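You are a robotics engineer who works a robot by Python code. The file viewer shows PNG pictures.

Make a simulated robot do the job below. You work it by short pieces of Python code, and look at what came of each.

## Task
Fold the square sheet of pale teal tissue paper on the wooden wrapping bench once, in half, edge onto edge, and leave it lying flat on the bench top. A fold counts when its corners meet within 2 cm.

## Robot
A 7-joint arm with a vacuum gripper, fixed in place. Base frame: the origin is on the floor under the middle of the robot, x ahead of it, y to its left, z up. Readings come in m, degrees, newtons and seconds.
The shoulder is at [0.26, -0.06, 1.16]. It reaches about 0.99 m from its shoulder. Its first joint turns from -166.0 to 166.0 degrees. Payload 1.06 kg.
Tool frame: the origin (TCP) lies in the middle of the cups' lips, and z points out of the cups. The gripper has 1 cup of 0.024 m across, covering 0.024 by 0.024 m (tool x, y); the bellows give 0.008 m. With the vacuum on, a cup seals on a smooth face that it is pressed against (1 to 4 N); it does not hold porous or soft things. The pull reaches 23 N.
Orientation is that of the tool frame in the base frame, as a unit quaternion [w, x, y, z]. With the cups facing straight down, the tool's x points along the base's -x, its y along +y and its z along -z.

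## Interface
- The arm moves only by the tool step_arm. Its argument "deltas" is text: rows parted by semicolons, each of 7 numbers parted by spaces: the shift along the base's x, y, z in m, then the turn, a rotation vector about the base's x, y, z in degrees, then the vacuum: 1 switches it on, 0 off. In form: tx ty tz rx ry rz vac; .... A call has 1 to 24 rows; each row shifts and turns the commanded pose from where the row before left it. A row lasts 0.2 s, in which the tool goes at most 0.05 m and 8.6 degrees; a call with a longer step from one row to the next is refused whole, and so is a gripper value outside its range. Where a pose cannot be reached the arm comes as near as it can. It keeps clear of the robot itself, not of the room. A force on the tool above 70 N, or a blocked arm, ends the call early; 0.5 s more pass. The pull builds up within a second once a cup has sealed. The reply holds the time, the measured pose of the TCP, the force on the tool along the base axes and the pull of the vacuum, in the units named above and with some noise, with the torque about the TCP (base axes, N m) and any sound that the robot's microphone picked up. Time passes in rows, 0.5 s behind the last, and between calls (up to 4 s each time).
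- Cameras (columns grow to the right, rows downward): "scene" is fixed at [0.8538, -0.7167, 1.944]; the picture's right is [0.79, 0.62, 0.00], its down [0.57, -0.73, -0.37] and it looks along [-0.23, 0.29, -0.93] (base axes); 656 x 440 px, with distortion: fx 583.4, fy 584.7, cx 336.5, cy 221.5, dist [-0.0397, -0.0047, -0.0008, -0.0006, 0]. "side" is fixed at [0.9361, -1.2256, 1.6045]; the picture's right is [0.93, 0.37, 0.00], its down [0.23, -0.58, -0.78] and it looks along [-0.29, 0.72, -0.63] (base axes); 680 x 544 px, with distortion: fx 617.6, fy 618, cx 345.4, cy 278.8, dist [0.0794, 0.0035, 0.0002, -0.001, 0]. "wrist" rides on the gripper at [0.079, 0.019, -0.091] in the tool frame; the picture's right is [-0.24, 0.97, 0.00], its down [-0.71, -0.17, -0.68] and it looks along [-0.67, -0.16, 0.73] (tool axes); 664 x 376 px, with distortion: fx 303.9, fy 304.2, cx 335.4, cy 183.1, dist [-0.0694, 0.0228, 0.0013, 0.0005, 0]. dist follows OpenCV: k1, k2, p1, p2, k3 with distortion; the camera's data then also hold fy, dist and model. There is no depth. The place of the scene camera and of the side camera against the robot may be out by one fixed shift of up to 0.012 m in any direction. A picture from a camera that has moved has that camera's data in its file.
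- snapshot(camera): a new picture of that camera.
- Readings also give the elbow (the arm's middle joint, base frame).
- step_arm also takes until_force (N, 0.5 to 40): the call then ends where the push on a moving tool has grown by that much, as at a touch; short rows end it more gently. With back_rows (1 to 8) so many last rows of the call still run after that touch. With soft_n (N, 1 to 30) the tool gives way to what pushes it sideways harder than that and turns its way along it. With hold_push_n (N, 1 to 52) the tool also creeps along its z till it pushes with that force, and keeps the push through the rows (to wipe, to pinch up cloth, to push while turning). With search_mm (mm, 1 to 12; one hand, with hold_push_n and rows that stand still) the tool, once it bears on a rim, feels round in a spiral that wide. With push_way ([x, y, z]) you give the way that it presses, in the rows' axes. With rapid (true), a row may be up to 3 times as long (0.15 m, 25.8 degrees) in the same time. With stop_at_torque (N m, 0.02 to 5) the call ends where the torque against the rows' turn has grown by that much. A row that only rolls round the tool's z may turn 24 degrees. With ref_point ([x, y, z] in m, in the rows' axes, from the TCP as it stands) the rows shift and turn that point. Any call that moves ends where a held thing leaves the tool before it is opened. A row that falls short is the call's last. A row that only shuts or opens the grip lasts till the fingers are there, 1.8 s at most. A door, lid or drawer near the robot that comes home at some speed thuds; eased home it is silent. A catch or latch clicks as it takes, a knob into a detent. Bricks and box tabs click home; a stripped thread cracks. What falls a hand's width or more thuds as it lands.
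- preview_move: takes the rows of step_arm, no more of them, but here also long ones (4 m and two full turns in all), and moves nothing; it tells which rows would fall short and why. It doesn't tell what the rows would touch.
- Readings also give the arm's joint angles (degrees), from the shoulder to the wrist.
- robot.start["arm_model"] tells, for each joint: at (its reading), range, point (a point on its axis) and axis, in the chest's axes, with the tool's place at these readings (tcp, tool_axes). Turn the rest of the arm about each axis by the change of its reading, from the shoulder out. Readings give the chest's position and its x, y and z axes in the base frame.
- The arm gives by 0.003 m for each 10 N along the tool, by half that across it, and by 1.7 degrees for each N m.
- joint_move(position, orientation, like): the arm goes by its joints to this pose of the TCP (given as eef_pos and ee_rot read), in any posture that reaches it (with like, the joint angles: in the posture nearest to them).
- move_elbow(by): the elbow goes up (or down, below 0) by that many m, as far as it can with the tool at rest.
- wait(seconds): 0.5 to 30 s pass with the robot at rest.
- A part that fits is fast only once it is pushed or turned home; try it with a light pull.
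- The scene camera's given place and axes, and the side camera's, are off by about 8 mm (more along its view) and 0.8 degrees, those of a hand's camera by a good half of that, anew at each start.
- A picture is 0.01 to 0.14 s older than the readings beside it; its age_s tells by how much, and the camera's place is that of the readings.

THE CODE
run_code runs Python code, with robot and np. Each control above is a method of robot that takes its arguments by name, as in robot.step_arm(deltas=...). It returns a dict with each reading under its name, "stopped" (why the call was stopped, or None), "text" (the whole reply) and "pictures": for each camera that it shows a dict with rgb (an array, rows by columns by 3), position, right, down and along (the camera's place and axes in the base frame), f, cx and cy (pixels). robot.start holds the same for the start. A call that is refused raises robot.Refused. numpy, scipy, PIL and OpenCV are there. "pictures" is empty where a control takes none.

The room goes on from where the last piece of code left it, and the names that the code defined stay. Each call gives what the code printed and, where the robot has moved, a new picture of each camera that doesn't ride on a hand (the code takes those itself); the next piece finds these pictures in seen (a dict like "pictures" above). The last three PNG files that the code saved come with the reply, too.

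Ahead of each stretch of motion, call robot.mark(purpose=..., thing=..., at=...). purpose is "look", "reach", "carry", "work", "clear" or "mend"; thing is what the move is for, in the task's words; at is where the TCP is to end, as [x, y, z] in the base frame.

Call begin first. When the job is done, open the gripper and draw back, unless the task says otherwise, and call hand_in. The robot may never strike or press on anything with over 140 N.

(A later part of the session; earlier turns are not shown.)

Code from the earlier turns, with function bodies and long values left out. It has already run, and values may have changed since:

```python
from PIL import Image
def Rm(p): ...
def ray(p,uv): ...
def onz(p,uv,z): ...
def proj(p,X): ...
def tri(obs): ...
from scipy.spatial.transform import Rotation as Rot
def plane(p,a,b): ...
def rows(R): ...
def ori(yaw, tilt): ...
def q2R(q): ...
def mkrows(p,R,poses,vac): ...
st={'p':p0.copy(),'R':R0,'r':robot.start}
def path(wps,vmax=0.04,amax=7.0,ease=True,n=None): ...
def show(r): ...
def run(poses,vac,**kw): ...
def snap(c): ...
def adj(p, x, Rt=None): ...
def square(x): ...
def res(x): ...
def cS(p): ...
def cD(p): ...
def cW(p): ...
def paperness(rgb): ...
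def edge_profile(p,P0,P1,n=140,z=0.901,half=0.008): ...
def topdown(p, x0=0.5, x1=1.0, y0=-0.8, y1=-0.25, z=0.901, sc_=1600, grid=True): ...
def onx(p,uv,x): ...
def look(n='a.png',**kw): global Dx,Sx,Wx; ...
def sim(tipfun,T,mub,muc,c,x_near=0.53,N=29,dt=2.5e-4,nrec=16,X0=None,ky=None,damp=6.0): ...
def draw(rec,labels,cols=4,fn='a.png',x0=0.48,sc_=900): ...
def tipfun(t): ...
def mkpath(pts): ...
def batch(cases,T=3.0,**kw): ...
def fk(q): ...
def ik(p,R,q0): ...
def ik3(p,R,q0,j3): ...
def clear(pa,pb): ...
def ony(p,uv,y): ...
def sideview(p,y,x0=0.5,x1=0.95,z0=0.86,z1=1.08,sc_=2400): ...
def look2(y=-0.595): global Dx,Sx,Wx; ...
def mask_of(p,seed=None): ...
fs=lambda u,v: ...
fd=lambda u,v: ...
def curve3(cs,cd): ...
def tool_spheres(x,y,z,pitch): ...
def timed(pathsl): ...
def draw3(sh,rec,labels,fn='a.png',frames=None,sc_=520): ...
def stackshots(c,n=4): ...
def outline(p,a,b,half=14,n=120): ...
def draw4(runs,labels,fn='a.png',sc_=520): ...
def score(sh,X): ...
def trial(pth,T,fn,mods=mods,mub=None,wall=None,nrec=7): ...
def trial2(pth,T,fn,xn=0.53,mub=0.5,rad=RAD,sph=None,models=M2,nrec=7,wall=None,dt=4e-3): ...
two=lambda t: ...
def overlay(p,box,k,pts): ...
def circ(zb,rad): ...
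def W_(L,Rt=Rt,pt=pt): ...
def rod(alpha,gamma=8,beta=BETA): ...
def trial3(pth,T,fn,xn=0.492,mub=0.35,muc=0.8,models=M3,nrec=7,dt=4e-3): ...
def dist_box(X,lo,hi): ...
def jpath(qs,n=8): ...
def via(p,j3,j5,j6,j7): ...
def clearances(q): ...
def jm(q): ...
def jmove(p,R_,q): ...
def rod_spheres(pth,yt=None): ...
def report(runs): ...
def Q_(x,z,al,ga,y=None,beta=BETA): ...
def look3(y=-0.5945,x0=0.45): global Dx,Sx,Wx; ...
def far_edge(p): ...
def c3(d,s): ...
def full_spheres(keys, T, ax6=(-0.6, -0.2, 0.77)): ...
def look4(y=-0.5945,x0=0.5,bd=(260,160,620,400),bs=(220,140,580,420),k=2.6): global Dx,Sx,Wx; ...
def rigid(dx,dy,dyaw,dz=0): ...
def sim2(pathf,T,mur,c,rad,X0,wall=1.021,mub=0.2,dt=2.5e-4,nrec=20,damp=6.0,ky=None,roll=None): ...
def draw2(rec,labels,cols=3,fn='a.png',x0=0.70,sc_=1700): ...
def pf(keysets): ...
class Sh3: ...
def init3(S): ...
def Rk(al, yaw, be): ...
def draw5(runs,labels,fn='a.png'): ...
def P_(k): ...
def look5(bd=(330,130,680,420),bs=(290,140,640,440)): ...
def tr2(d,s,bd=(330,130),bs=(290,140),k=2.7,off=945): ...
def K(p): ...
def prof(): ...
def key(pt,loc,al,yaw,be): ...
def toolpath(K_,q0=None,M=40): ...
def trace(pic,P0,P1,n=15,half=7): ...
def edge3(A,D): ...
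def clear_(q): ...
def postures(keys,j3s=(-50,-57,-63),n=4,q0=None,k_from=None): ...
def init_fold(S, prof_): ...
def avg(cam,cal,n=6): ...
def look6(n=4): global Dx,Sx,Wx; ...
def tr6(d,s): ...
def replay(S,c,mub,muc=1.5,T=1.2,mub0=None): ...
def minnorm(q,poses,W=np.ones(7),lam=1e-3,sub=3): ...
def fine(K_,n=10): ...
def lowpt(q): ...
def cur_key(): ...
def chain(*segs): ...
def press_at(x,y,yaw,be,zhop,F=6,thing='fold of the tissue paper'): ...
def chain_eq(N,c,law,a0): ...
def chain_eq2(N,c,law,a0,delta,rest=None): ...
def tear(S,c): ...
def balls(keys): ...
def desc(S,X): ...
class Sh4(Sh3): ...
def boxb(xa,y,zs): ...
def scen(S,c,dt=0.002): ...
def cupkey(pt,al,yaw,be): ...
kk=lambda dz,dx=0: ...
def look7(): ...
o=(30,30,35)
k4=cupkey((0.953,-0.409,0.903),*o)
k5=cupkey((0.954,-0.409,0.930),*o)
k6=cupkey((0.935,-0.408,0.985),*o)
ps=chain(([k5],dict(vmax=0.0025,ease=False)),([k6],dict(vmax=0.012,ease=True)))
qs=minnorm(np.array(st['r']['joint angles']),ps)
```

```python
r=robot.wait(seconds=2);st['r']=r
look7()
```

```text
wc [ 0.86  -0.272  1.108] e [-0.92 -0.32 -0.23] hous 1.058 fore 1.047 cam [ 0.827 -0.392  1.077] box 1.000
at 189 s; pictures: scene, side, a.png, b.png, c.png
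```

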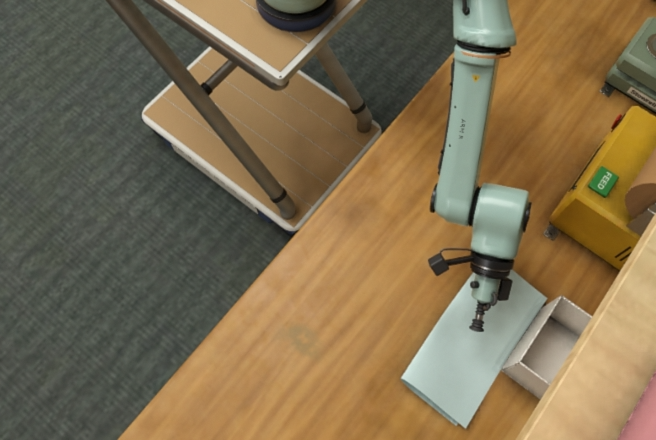

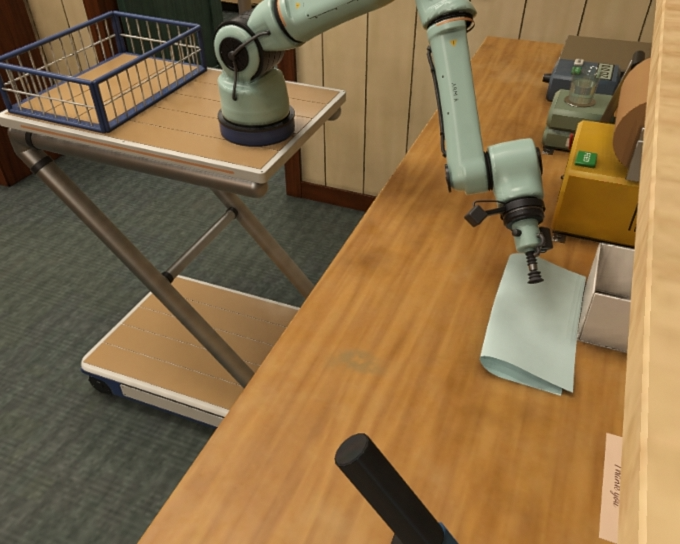

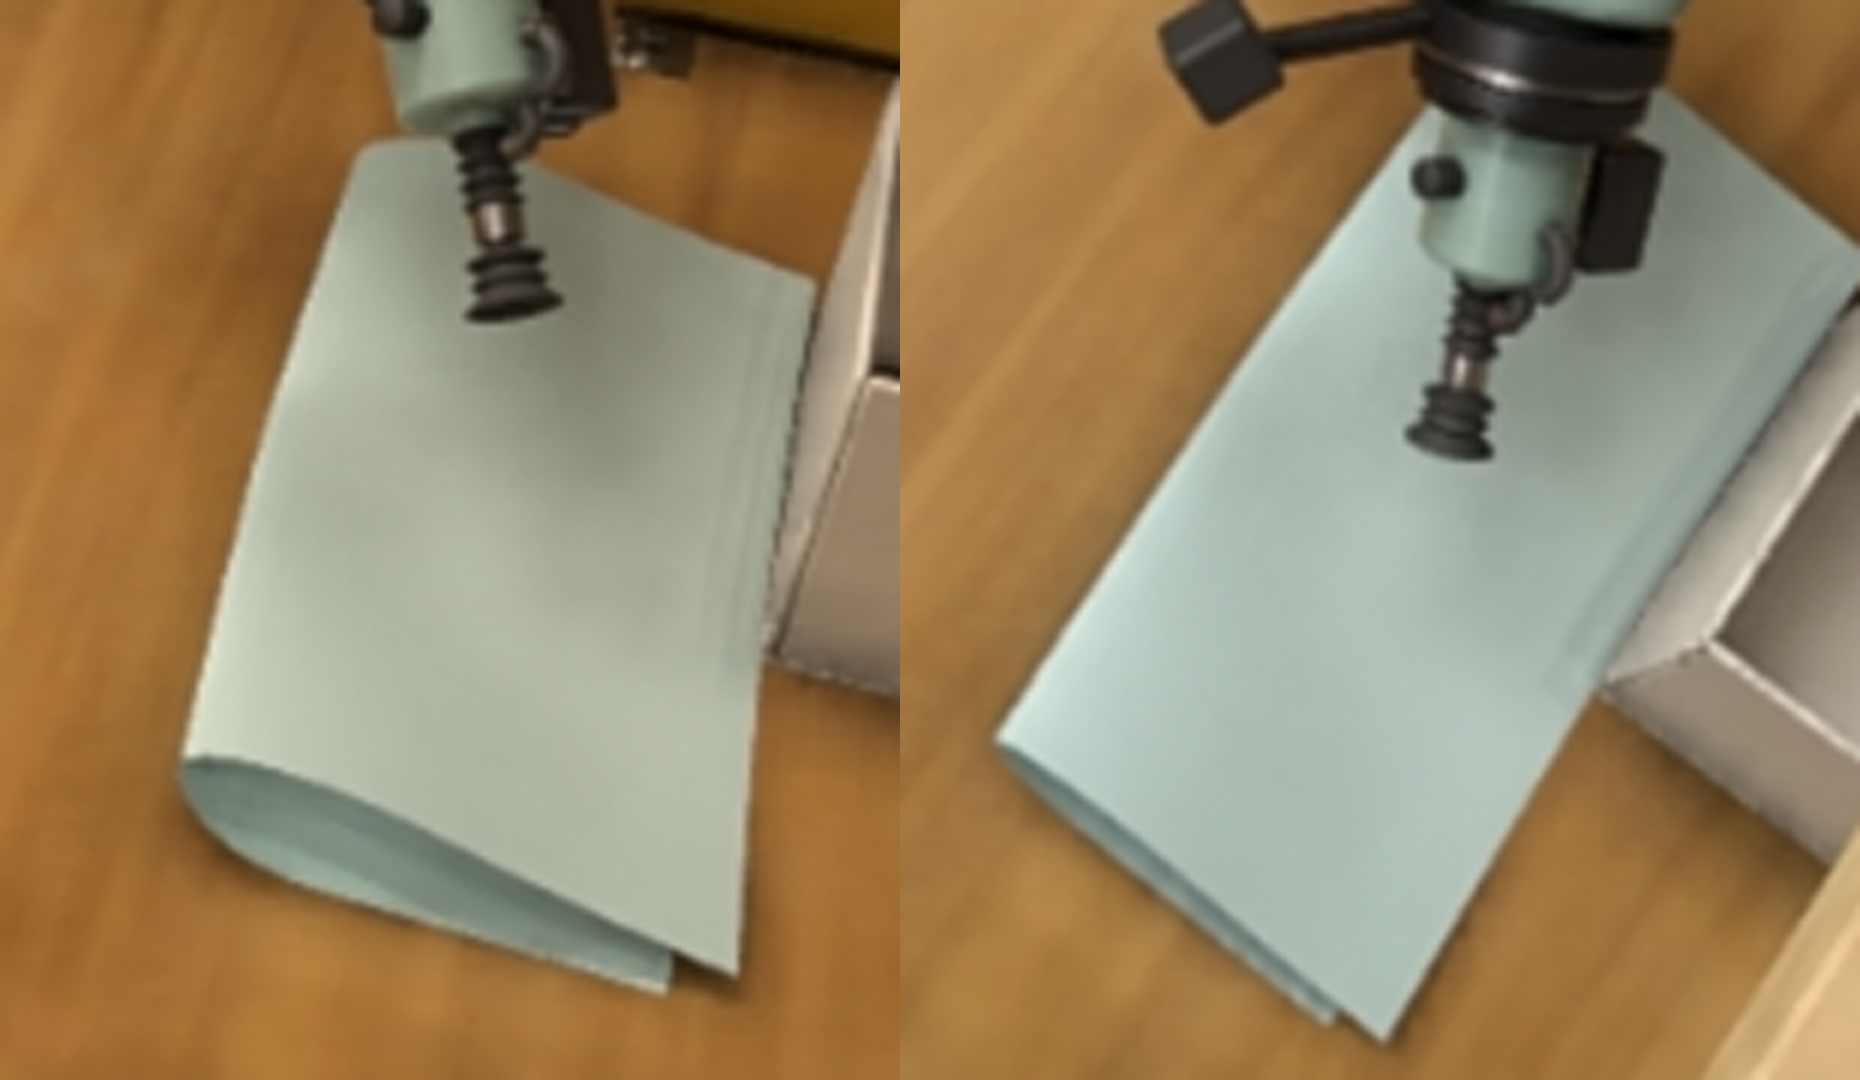

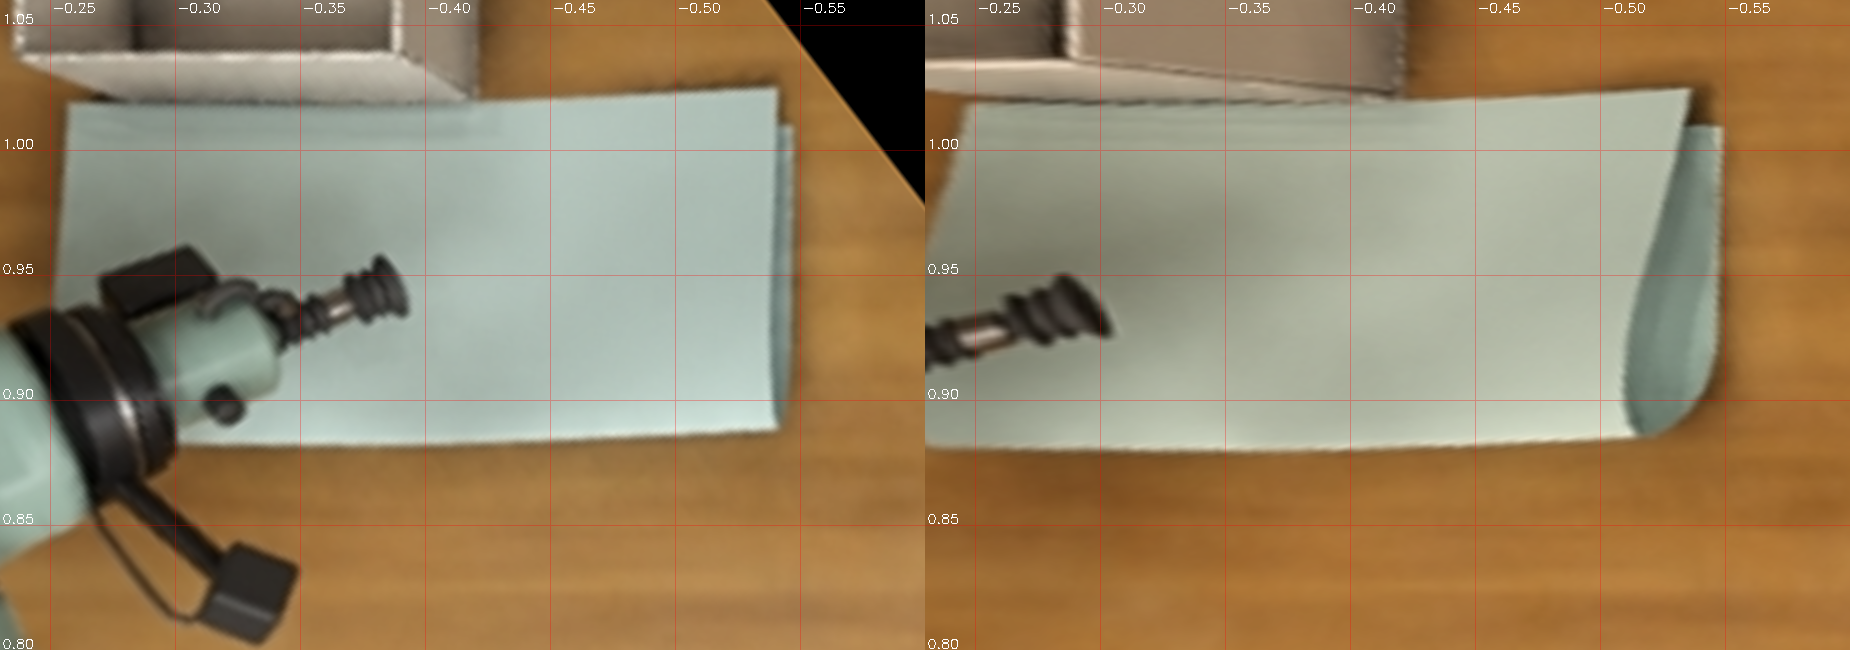

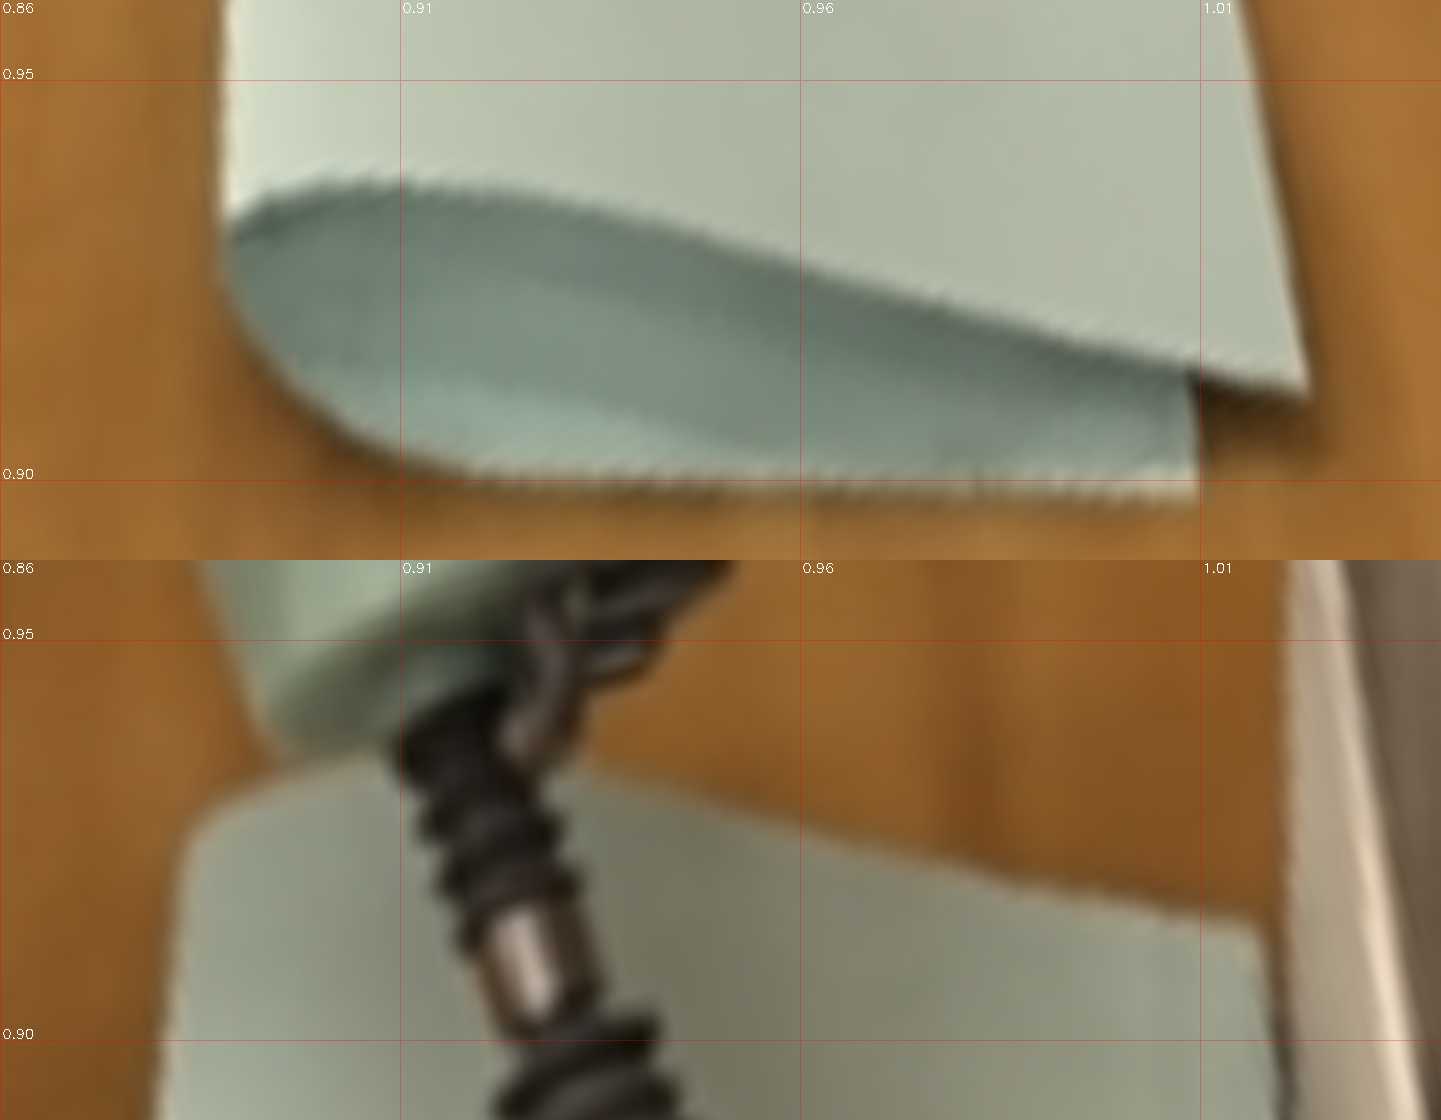

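```python
Dx=avg('side',cD,12);Sx=avg('scene',cS,12)
def crop(c,box,k=30):
    im=Image.fromarray(np.clip(c['rgb'],0,255).astype(np.uint8)).crop(box).resize(((box[2]-box[0])*k,(box[3]-box[1])*k),Image.LANCZOS);return np.array(im)
a=np.hstack([crop(Dx,(552,378,582,402)),crop(Sx,(448,410,478,434))])
b=np.hstack([crop(Dx,(568,264,598,288)),crop(Sx,(528,286,558,310))])
Image.fromarray(a).save('a.png');Image.fromarray(b).save('b.png')
```

```text
at 189 s; pictures: a.png, b.png
```

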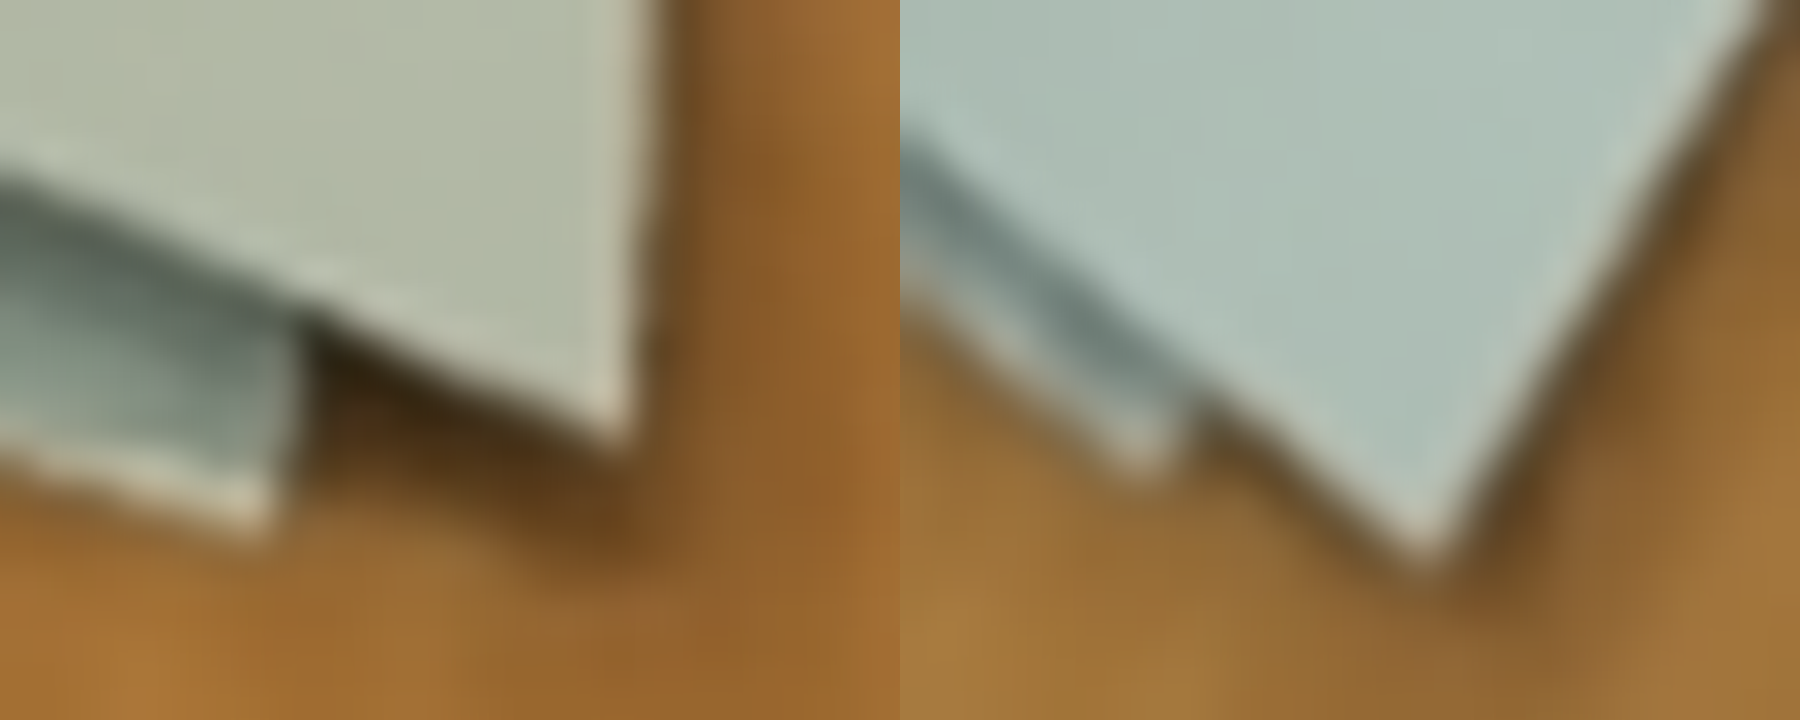

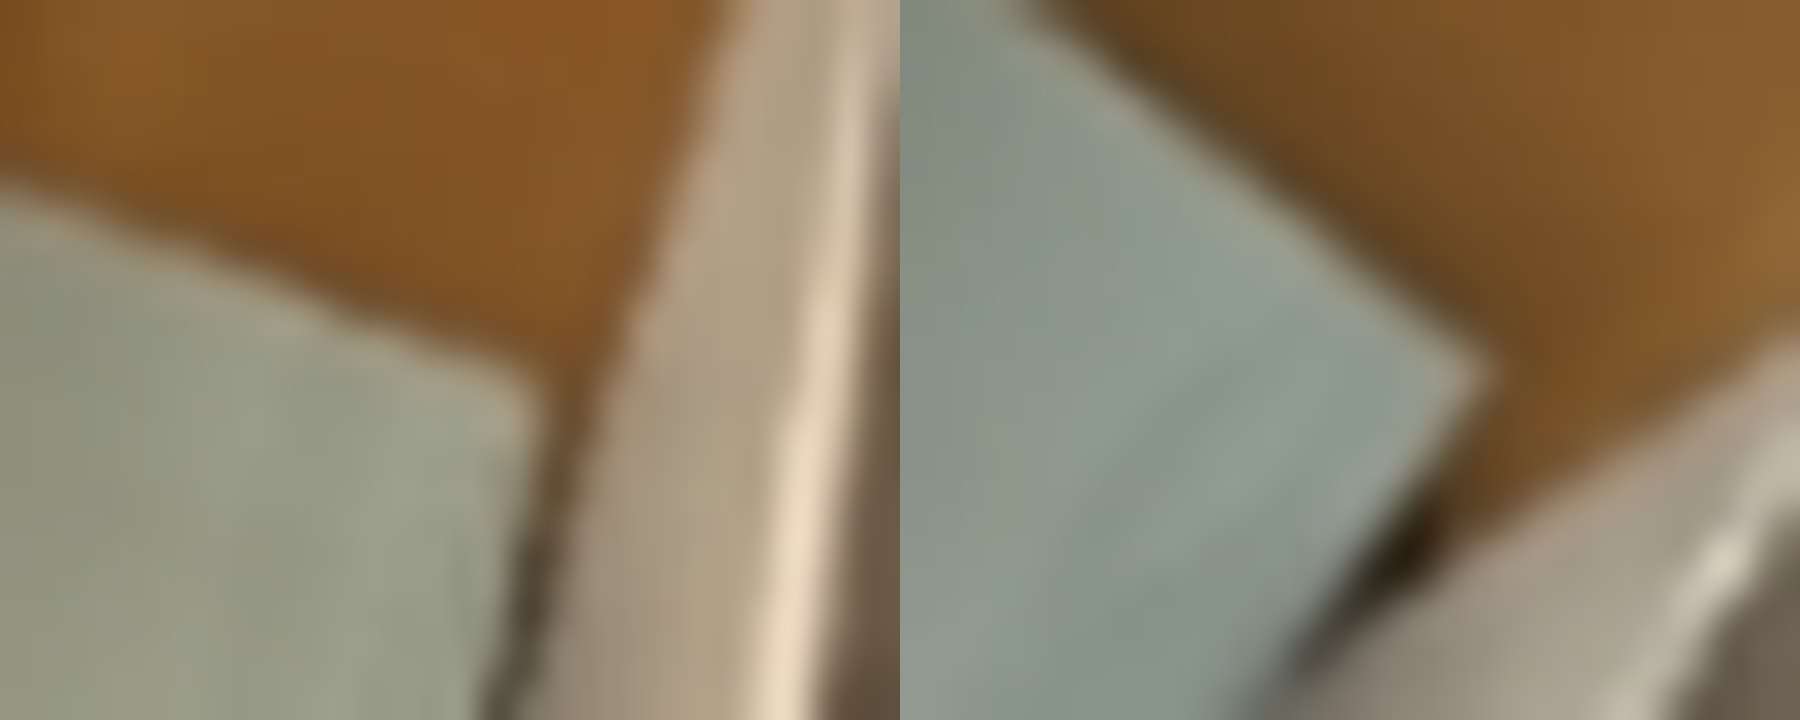

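```python
C_=tr2((277,550),(1150,503),bd=(552,378),bs=(448,410),k=30,off=900)
D_=tr2((634,460),(1432,583),bd=(552,378),bs=(448,410),k=30,off=900)
A_=tr2((553,372),(1505,362),bd=(568,264),bs=(528,286),k=30,off=900)
print(C_,D_,A_,sep='\n');print(D_[0]-C_[0],np.linalg.norm(D_[0]-C_[0]),np.linalg.norm(A_[0]-D_[0]))
```

```text
(array([ 1.01060306, -0.54762551,  0.89911154]), [array([0.2, 0. ]), array([-0.2, -0.1])])
(array([ 1.02474695, -0.54258647,  0.90662629]), [array([0.1, 0. ]), array([-0.1, -0.1])])
(array([ 1.01798418, -0.26109316,  0.9122788 ]), [array([-0., -0.]), array([0., 0.])])
[0.01414389 0.00503904 0.00751475] 0.016790261288019234 0.2816312667226176
at 189 s; pictures: none, as the robot has not moved
```

```python
q0=np.array(st['r']['joint angles'])
Rc=Rot.from_matrix(np.array([Wx['right'],Wx['down'],Wx['along']]).T)
Rrel=st['R'].inv()*Rc; prel=st['R'].inv().apply(Wx['position']-st['p'])
def camat(k):
    p,R=P_(k);c=dict(Wx);M=(R*Rrel).as_matrix();c['position']=p+R.apply(prel);c['right'],c['down'],c['along']=M[:,0],M[:,1],M[:,2];return c
for kk in [(0.85,-0.12,1.02,30,30,35),(0.85,-0.12,1.02,30,45,35),(0.84,-0.10,1.02,30,45,40),(0.85,-0.13,1.03,20,45,42),(0.85,-0.13,1.03,10,40,42),(0.84,-0.13,1.03,0,45,45)]:
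    ps=chain(([kk],dict(vmax=0.04,amax=6)));qs=minnorm(q0,ps);c=camat(kk)
    print(kk,len(ps),qs[-1].round(0),'min j6',min(abs(q[5]) for q in qs).round(1),clear_(qs[-1]))
    print('   B',proj(c,np.array([1.008,-0.2665,0.9]))[0].round(),'A',proj(c,A_[0])[0].round(),'fold',proj(c,np.array([0.88,-0.265,0.92]))[0].round(),'tcp',proj(c,np.array(kk[:3]))[0].round())
```

```text
(0.85, -0.12, 1.02, 30, 30, 35) 10 [-28.  43. -25. 121. -94.  35.  40.] min j6 17.5 wc [0.769 0.02  1.134] e [-0.91 -0.3  -0.28] hous 1.082 fore 1.068 cam [ 0.739 -0.1    1.101] box 1.025
   B [310.  72.] A [297.  81.] fold [368. -27.] tcp [356. 175.]
(0.85, -0.12, 1.02, 30, 45, 35) 10 [ -17.   39.  -19.  126. -126.   36.   52.] min j6 17.7 wc [ 0.735 -0.005  1.134] e [-0.75 -0.65 -0.11] hous 1.089 fore 1.083 cam [ 0.737 -0.13   1.101] box 1.025
   B [318.  16.] A [303.  24.] fold [403. -81.] tcp [356. 175.]
(0.84, -0.1, 1.02, 30, 45, 40) 11 [ -20.   37.  -20.  127. -120.   30.   49.] min j6 17.4 wc [0.733 0.007 1.147] e [-0.78 -0.6  -0.15] hous 1.101 fore 1.093 cam [ 0.732 -0.115  1.107] box 1.031
   B [287.  -5.] A [272.   4.] fold [ 364. -110.] tcp [356. 175.]
(0.85, -0.13, 1.03, 20, 45, 42) 10 [ -14.   36.  -18.  125. -121.   27.   54.] min j6 17.3 wc [ 0.746 -0.026  1.163] e [-0.81 -0.55 -0.2 ] hous 1.114 fore 1.104 cam [ 0.735 -0.142  1.108] box 1.047
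   B [300.  27.] A [288.  38.] fold [368. -78.] tcp [356. 175.]
(0.85, -0.13, 1.03, 10, 40, 42) 10 [ -17.   37.  -18.  124. -110.   29.   59.] min j6 17.2 wc [ 0.756 -0.017  1.163] e [-0.87 -0.42 -0.26] hous 1.112 fore 1.098 cam [ 0.728 -0.124  1.096] box 1.052
   B [307.  53.] A [298.  66.] fold [342. -60.] tcp [356. 175.]
(0.84, -0.13, 1.03, 0, 45, 45) 10 [ -10.   34.  -12.  127. -117.   27.   69.] min j6 17.1 wc [ 0.741 -0.031  1.17 ] e [-0.84 -0.49 -0.25] hous 1.120 fore 1.107 cam [ 0.714 -0.128  1.089] box 1.060
   B [294.  52.] A [286.  66.] fold [311. -58.] tcp [356. 175.]
at 189 s; pictures: none, as the robot has not moved
```

```python
kk=(0.845,-0.115,1.02,30,30,35)
ps=chain(([(0.90,-0.30,1.012,30,30,35),kk],dict(vmax=0.04,amax=6)))
robot.mark(purpose='clear',thing='tissue paper',at=list(kk[:3]))
r=run(ps,0)
look7()
Wl=avg('wrist',cW,8)
u=proj(Wl,np.array([1.008,-0.2665,0.9]))[0];print(u)
bx=(int(u[0])-30,int(u[1])-22,int(u[0])+30,int(u[1])+22);print(bx)
Image.fromarray(crop(Wl,bx,20)).save('c.png')
Image.fromarray(np.clip(Wl['rgb'],0,255).astype(np.uint8)).resize((1328,752),Image.BICUBIC).save('b.png')
```

```text
time: 191.6 | eef_pos: [0.8462, -0.1135, 1.0193] | ee_rot: [-0.008, -0.437, 0.769, -0.465] | contact_force: [-0.5, 0.4, -0.6] | torque: [0.01, 0.02, 0.0] | pull: 0.1 | joint angles: [-30.8, 44.0, -26.6, 121.3, -89.7, 34.8, 38.6] | elbow: [0.537, 0.0854, 1.4305] | joints allow a turn about the tool's z of: [130.0, -210.0] | chest position: [0.2611, 0.0011, 1.1585] | chest axes: [[1.0, 0.0001, -0.0012], [-0.0001, 1.0, -0.0001], [0.0012, 0.0001, 1.0]]
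wc [0.768 0.029 1.133] e [-0.92 -0.27 -0.29] hous 1.081 fore 1.066 cam [ 0.736 -0.091  1.102] box 1.025
[307.13045353  66.72522595]
(277, 44, 337, 88)
at 192 s; pictures: scene, side, a.png, c.png, b.png
```

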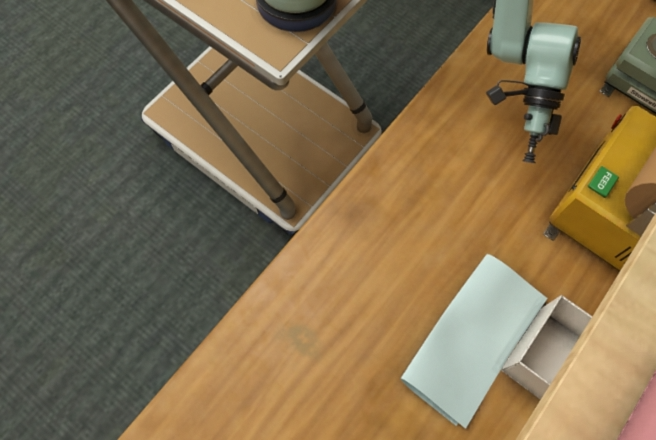

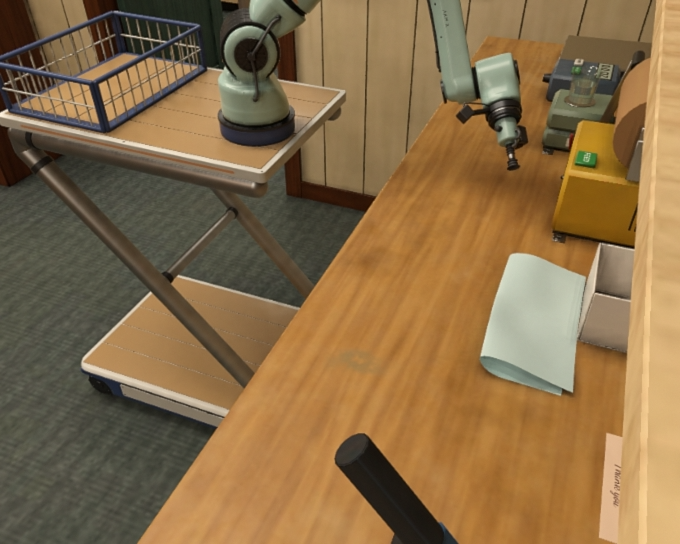

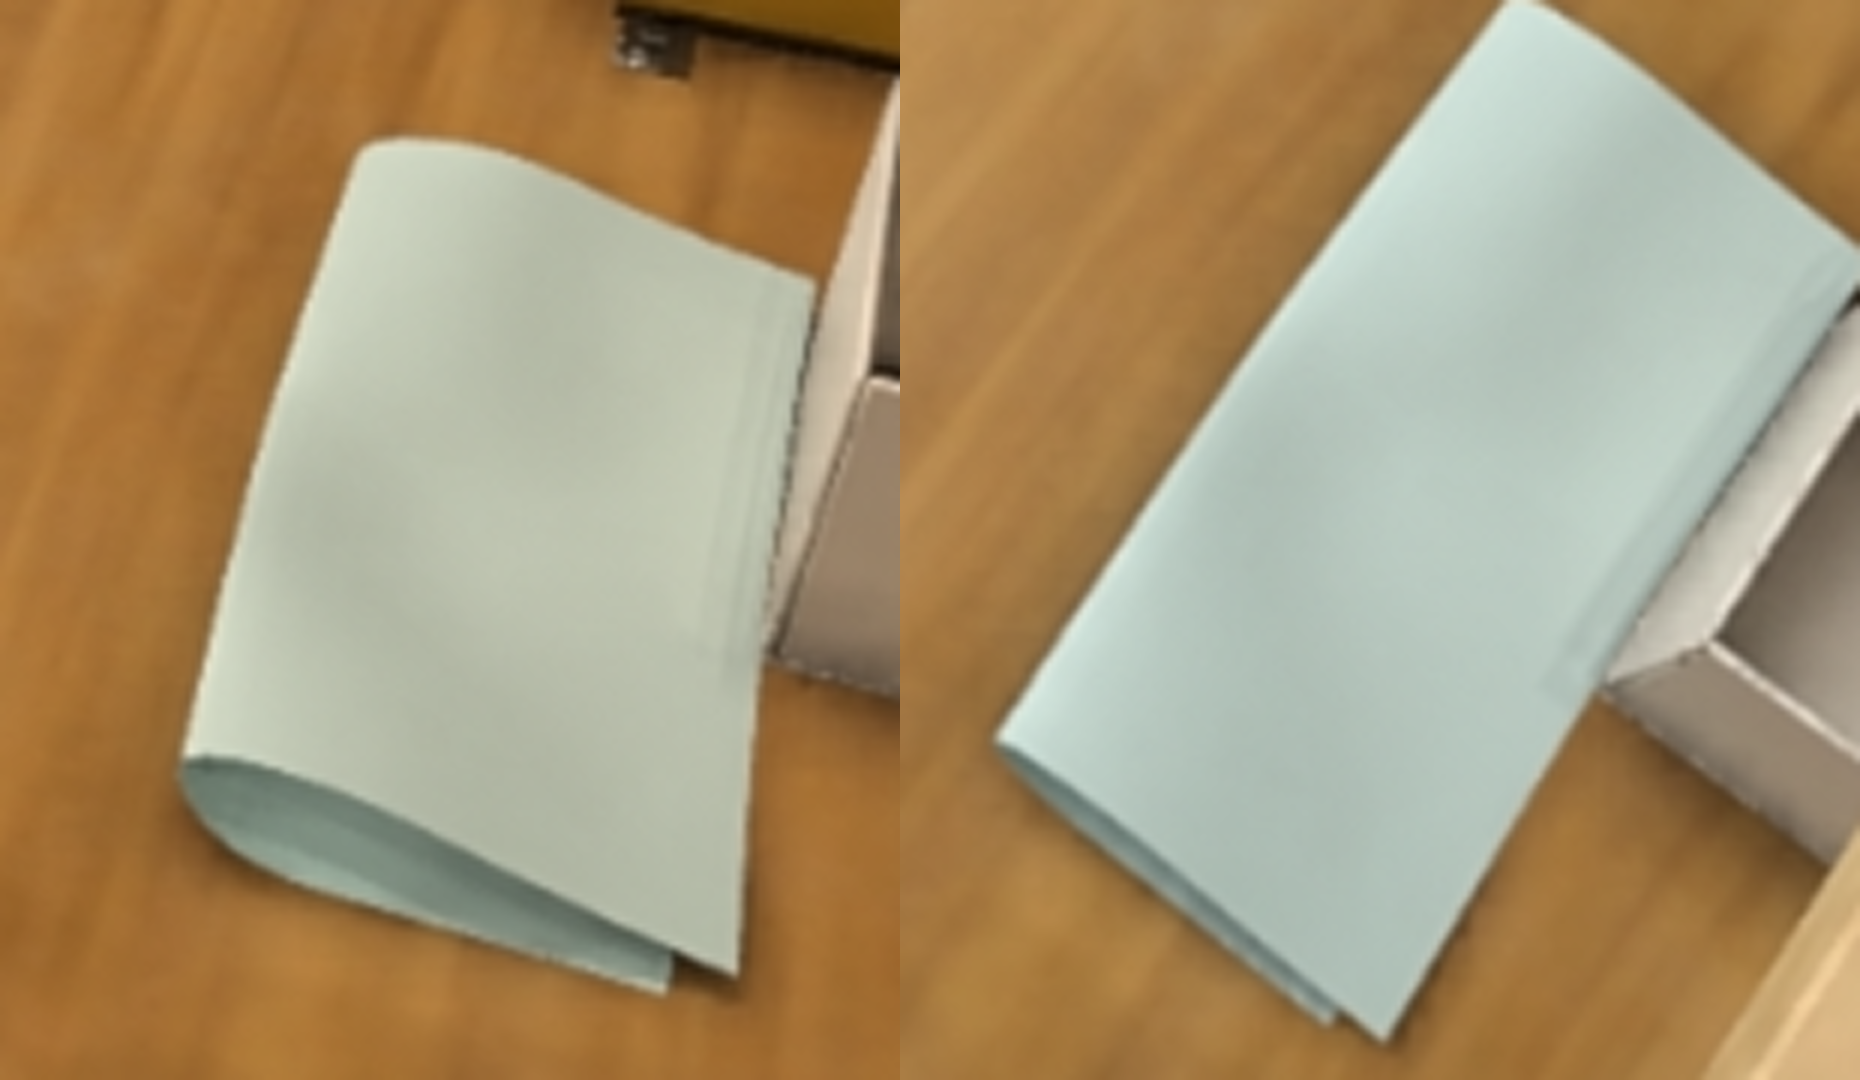

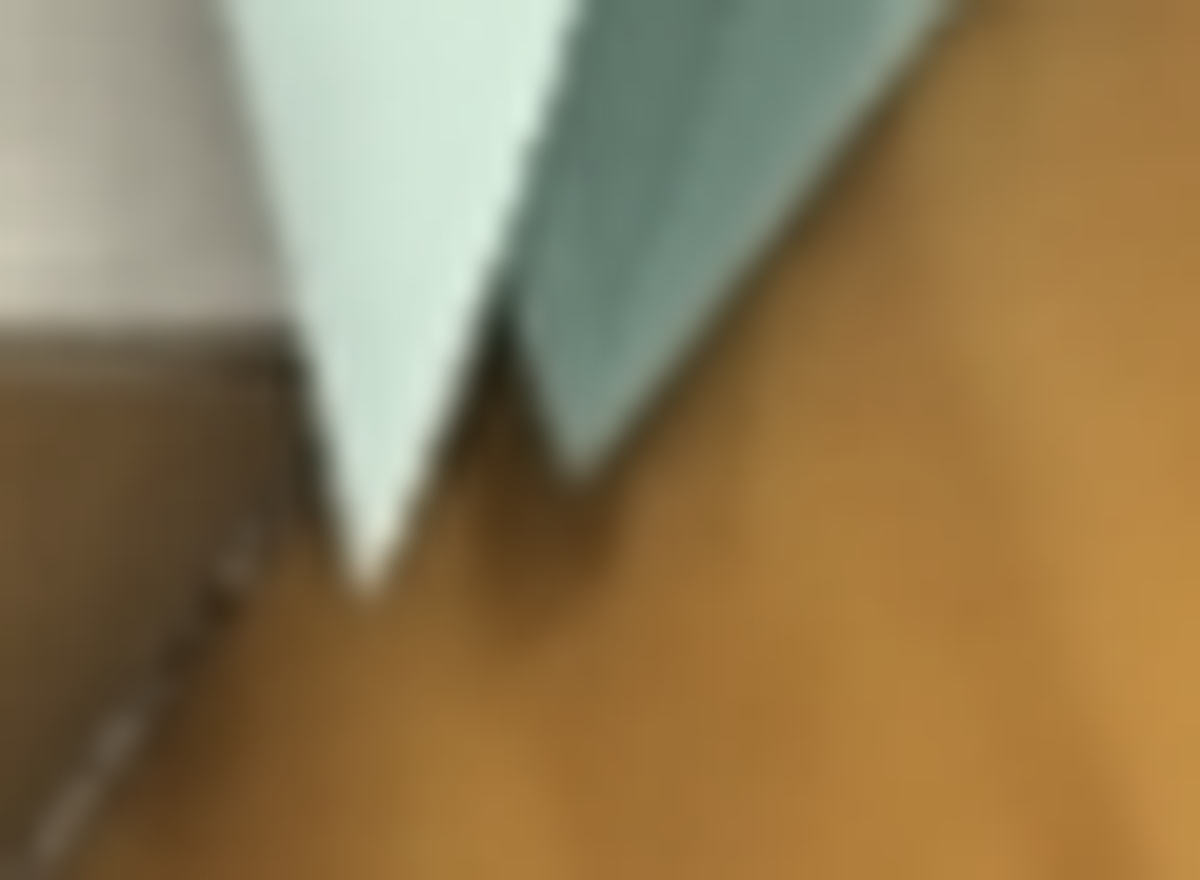

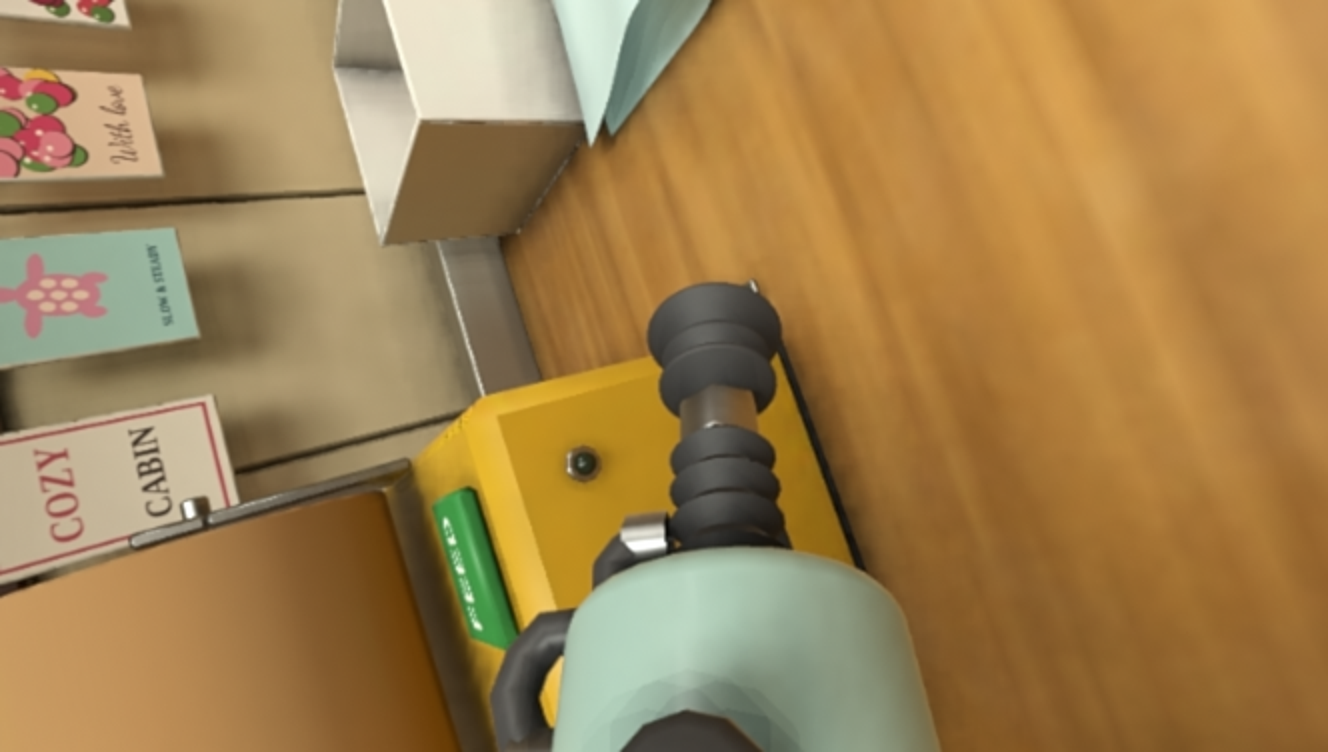

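```python
uA=np.array([365,615])/20+bx[:2]-0.5;uB=np.array([575,497])/20+bx[:2]-0.5
pA=proj(Wl,A_[0])[0];print('A seen',uA,'predicted',pA)
uAs=np.array((553,372))/30+(568,264)-0.5;uAc=np.array((605,362))/30+(528,286)-0.5
A3=tri([(Wl,uA),(Dx,uAs),(Sx,uAc)]);print(A3)
for A0 in (A_[0],A3[0]):
    off=proj(Wl,A0)[0]-uA
    d=ray(Wl,uB+off)[0]
    for z in (0.899,0.900,0.902,0.904):
        B0=Wl['position']+d*(z-Wl['position'][2])/d[2];print(z,B0.round(4),(A0-B0).round(4),np.linalg.norm(A0-B0).round(4),'BC',np.linalg.norm(B0-C_[0]).round(4))
Image.fromarray(np.vstack([sideview(Wl,-0.264,x0=0.86,x1=1.04,z0=0.89,z1=0.96,sc_=8000),sideview(Dx,-0.262,x0=0.86,x1=1.04,z0=0.89,z1=0.96,sc_=8000)])).save('c.png')
```

```text
A seen [294.75  74.25] predicted [295.23094137  76.18902953]
(array([ 1.01753759, -0.26223125,  0.91310673]), [array([-0.3,  0.8]), array([-0.2, -0.1]), array([-0.3,  0.2])])
0.899 [ 1.0138 -0.2659  0.899 ] [0.0041 0.0048 0.0133] 0.0147 BC 0.2818
0.9 [ 1.0125 -0.265   0.9   ] [0.0054 0.0039 0.0123] 0.014 BC 0.2826
0.902 [ 1.0099 -0.2633  0.902 ] [0.008  0.0022 0.0103] 0.0132 BC 0.2844
0.904 [ 1.0073 -0.2616  0.904 ] [0.0107 0.0005 0.0083] 0.0135 BC 0.2861
0.899 [ 1.0145 -0.2678  0.899 ] [0.003  0.0055 0.0141] 0.0154 BC 0.2799
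0.9 [ 1.0132 -0.2669  0.9   ] [0.0043 0.0047 0.0131] 0.0146 BC 0.2807
0.902 [ 1.0106 -0.2652  0.902 ] [0.0069 0.0029 0.0111] 0.0134 BC 0.2825
0.904 [ 1.008  -0.2634  0.904 ] [0.0095 0.0012 0.0091] 0.0132 BC 0.2843
at 192 s; pictures: c.png
```

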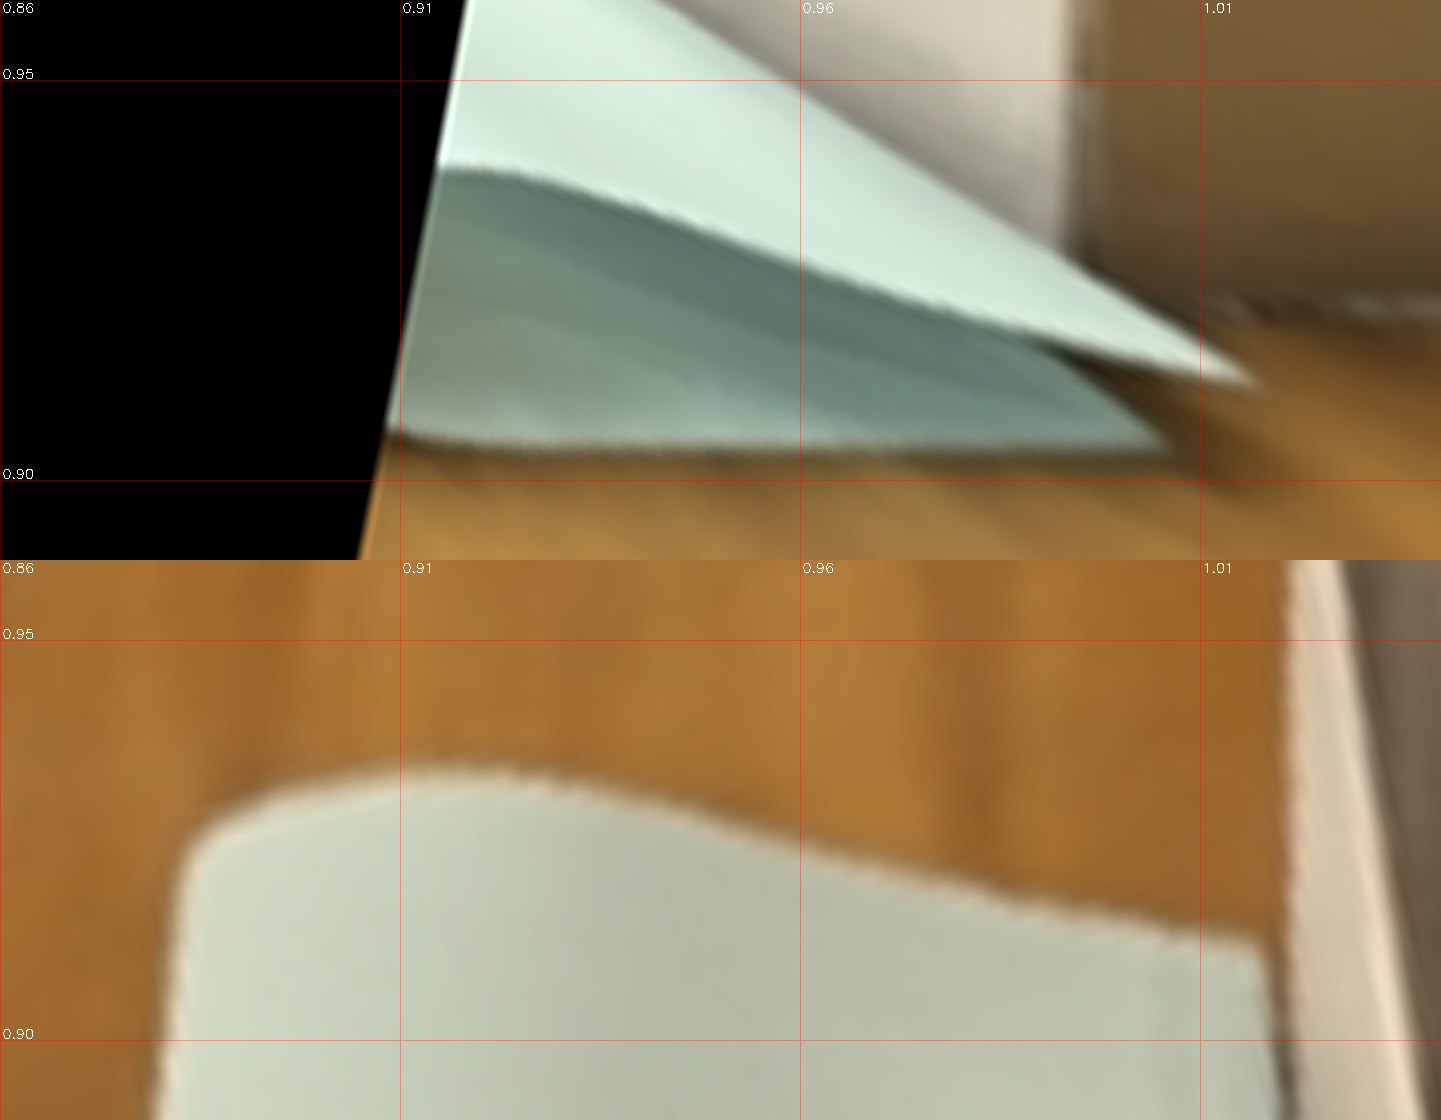

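```python
D0=avg('side',cD,8)
r=robot.wait(seconds=5);st['r']=r;show(r)
D1=avg('side',cD,8);S1=avg('scene',cS,8)
Image.fromarray(np.hstack([crop(D0,(552,378,582,402)),crop(D1,(552,378,582,402))])).save('c.png')
s0=robot.start['pictures']
u8=lambda a:np.clip(a,0,255).astype(np.uint8)
Image.fromarray(np.hstack([u8(s0['scene']['rgb']),u8(S1['rgb'])])).resize((1968,660),Image.BICUBIC).save('a.png')
Image.fromarray(np.hstack([u8(s0['side']['rgb']),u8(D1['rgb'])])).resize((1904,762),Image.BICUBIC).save('b.png')
d=np.abs(D0['rgb'].astype(float)-D1['rgb'].astype(float))[245:400,475:592].mean(2);print(d.max(),d.mean())
```

```text
time: 196.6 | eef_pos: [0.8462, -0.1149, 1.0191] | ee_rot: [-0.008, -0.437, 0.769, -0.465] | contact_force: [0.5, -0.5, -0.5] | mean force: [-0.1, 0.11, -0.17] | torque: [-0.03, 0.0, 0.02] | pull: 0.1 | joint angles: [-30.7, 44.0, -26.7, 121.4, -90.0, 34.7, 38.8] | elbow: [0.5374, 0.0838, 1.434] | chest position: [0.2611, 0.0011, 1.1585] | chest axes: [[1.0, 0.0, -0.0012], [0.0, 1.0, 0.0], [0.0012, 0.0, 1.0]]
3.3333333333333335 0.3952394081426339
at 197 s; pictures: scene, side, c.png, a.png, b.png
```

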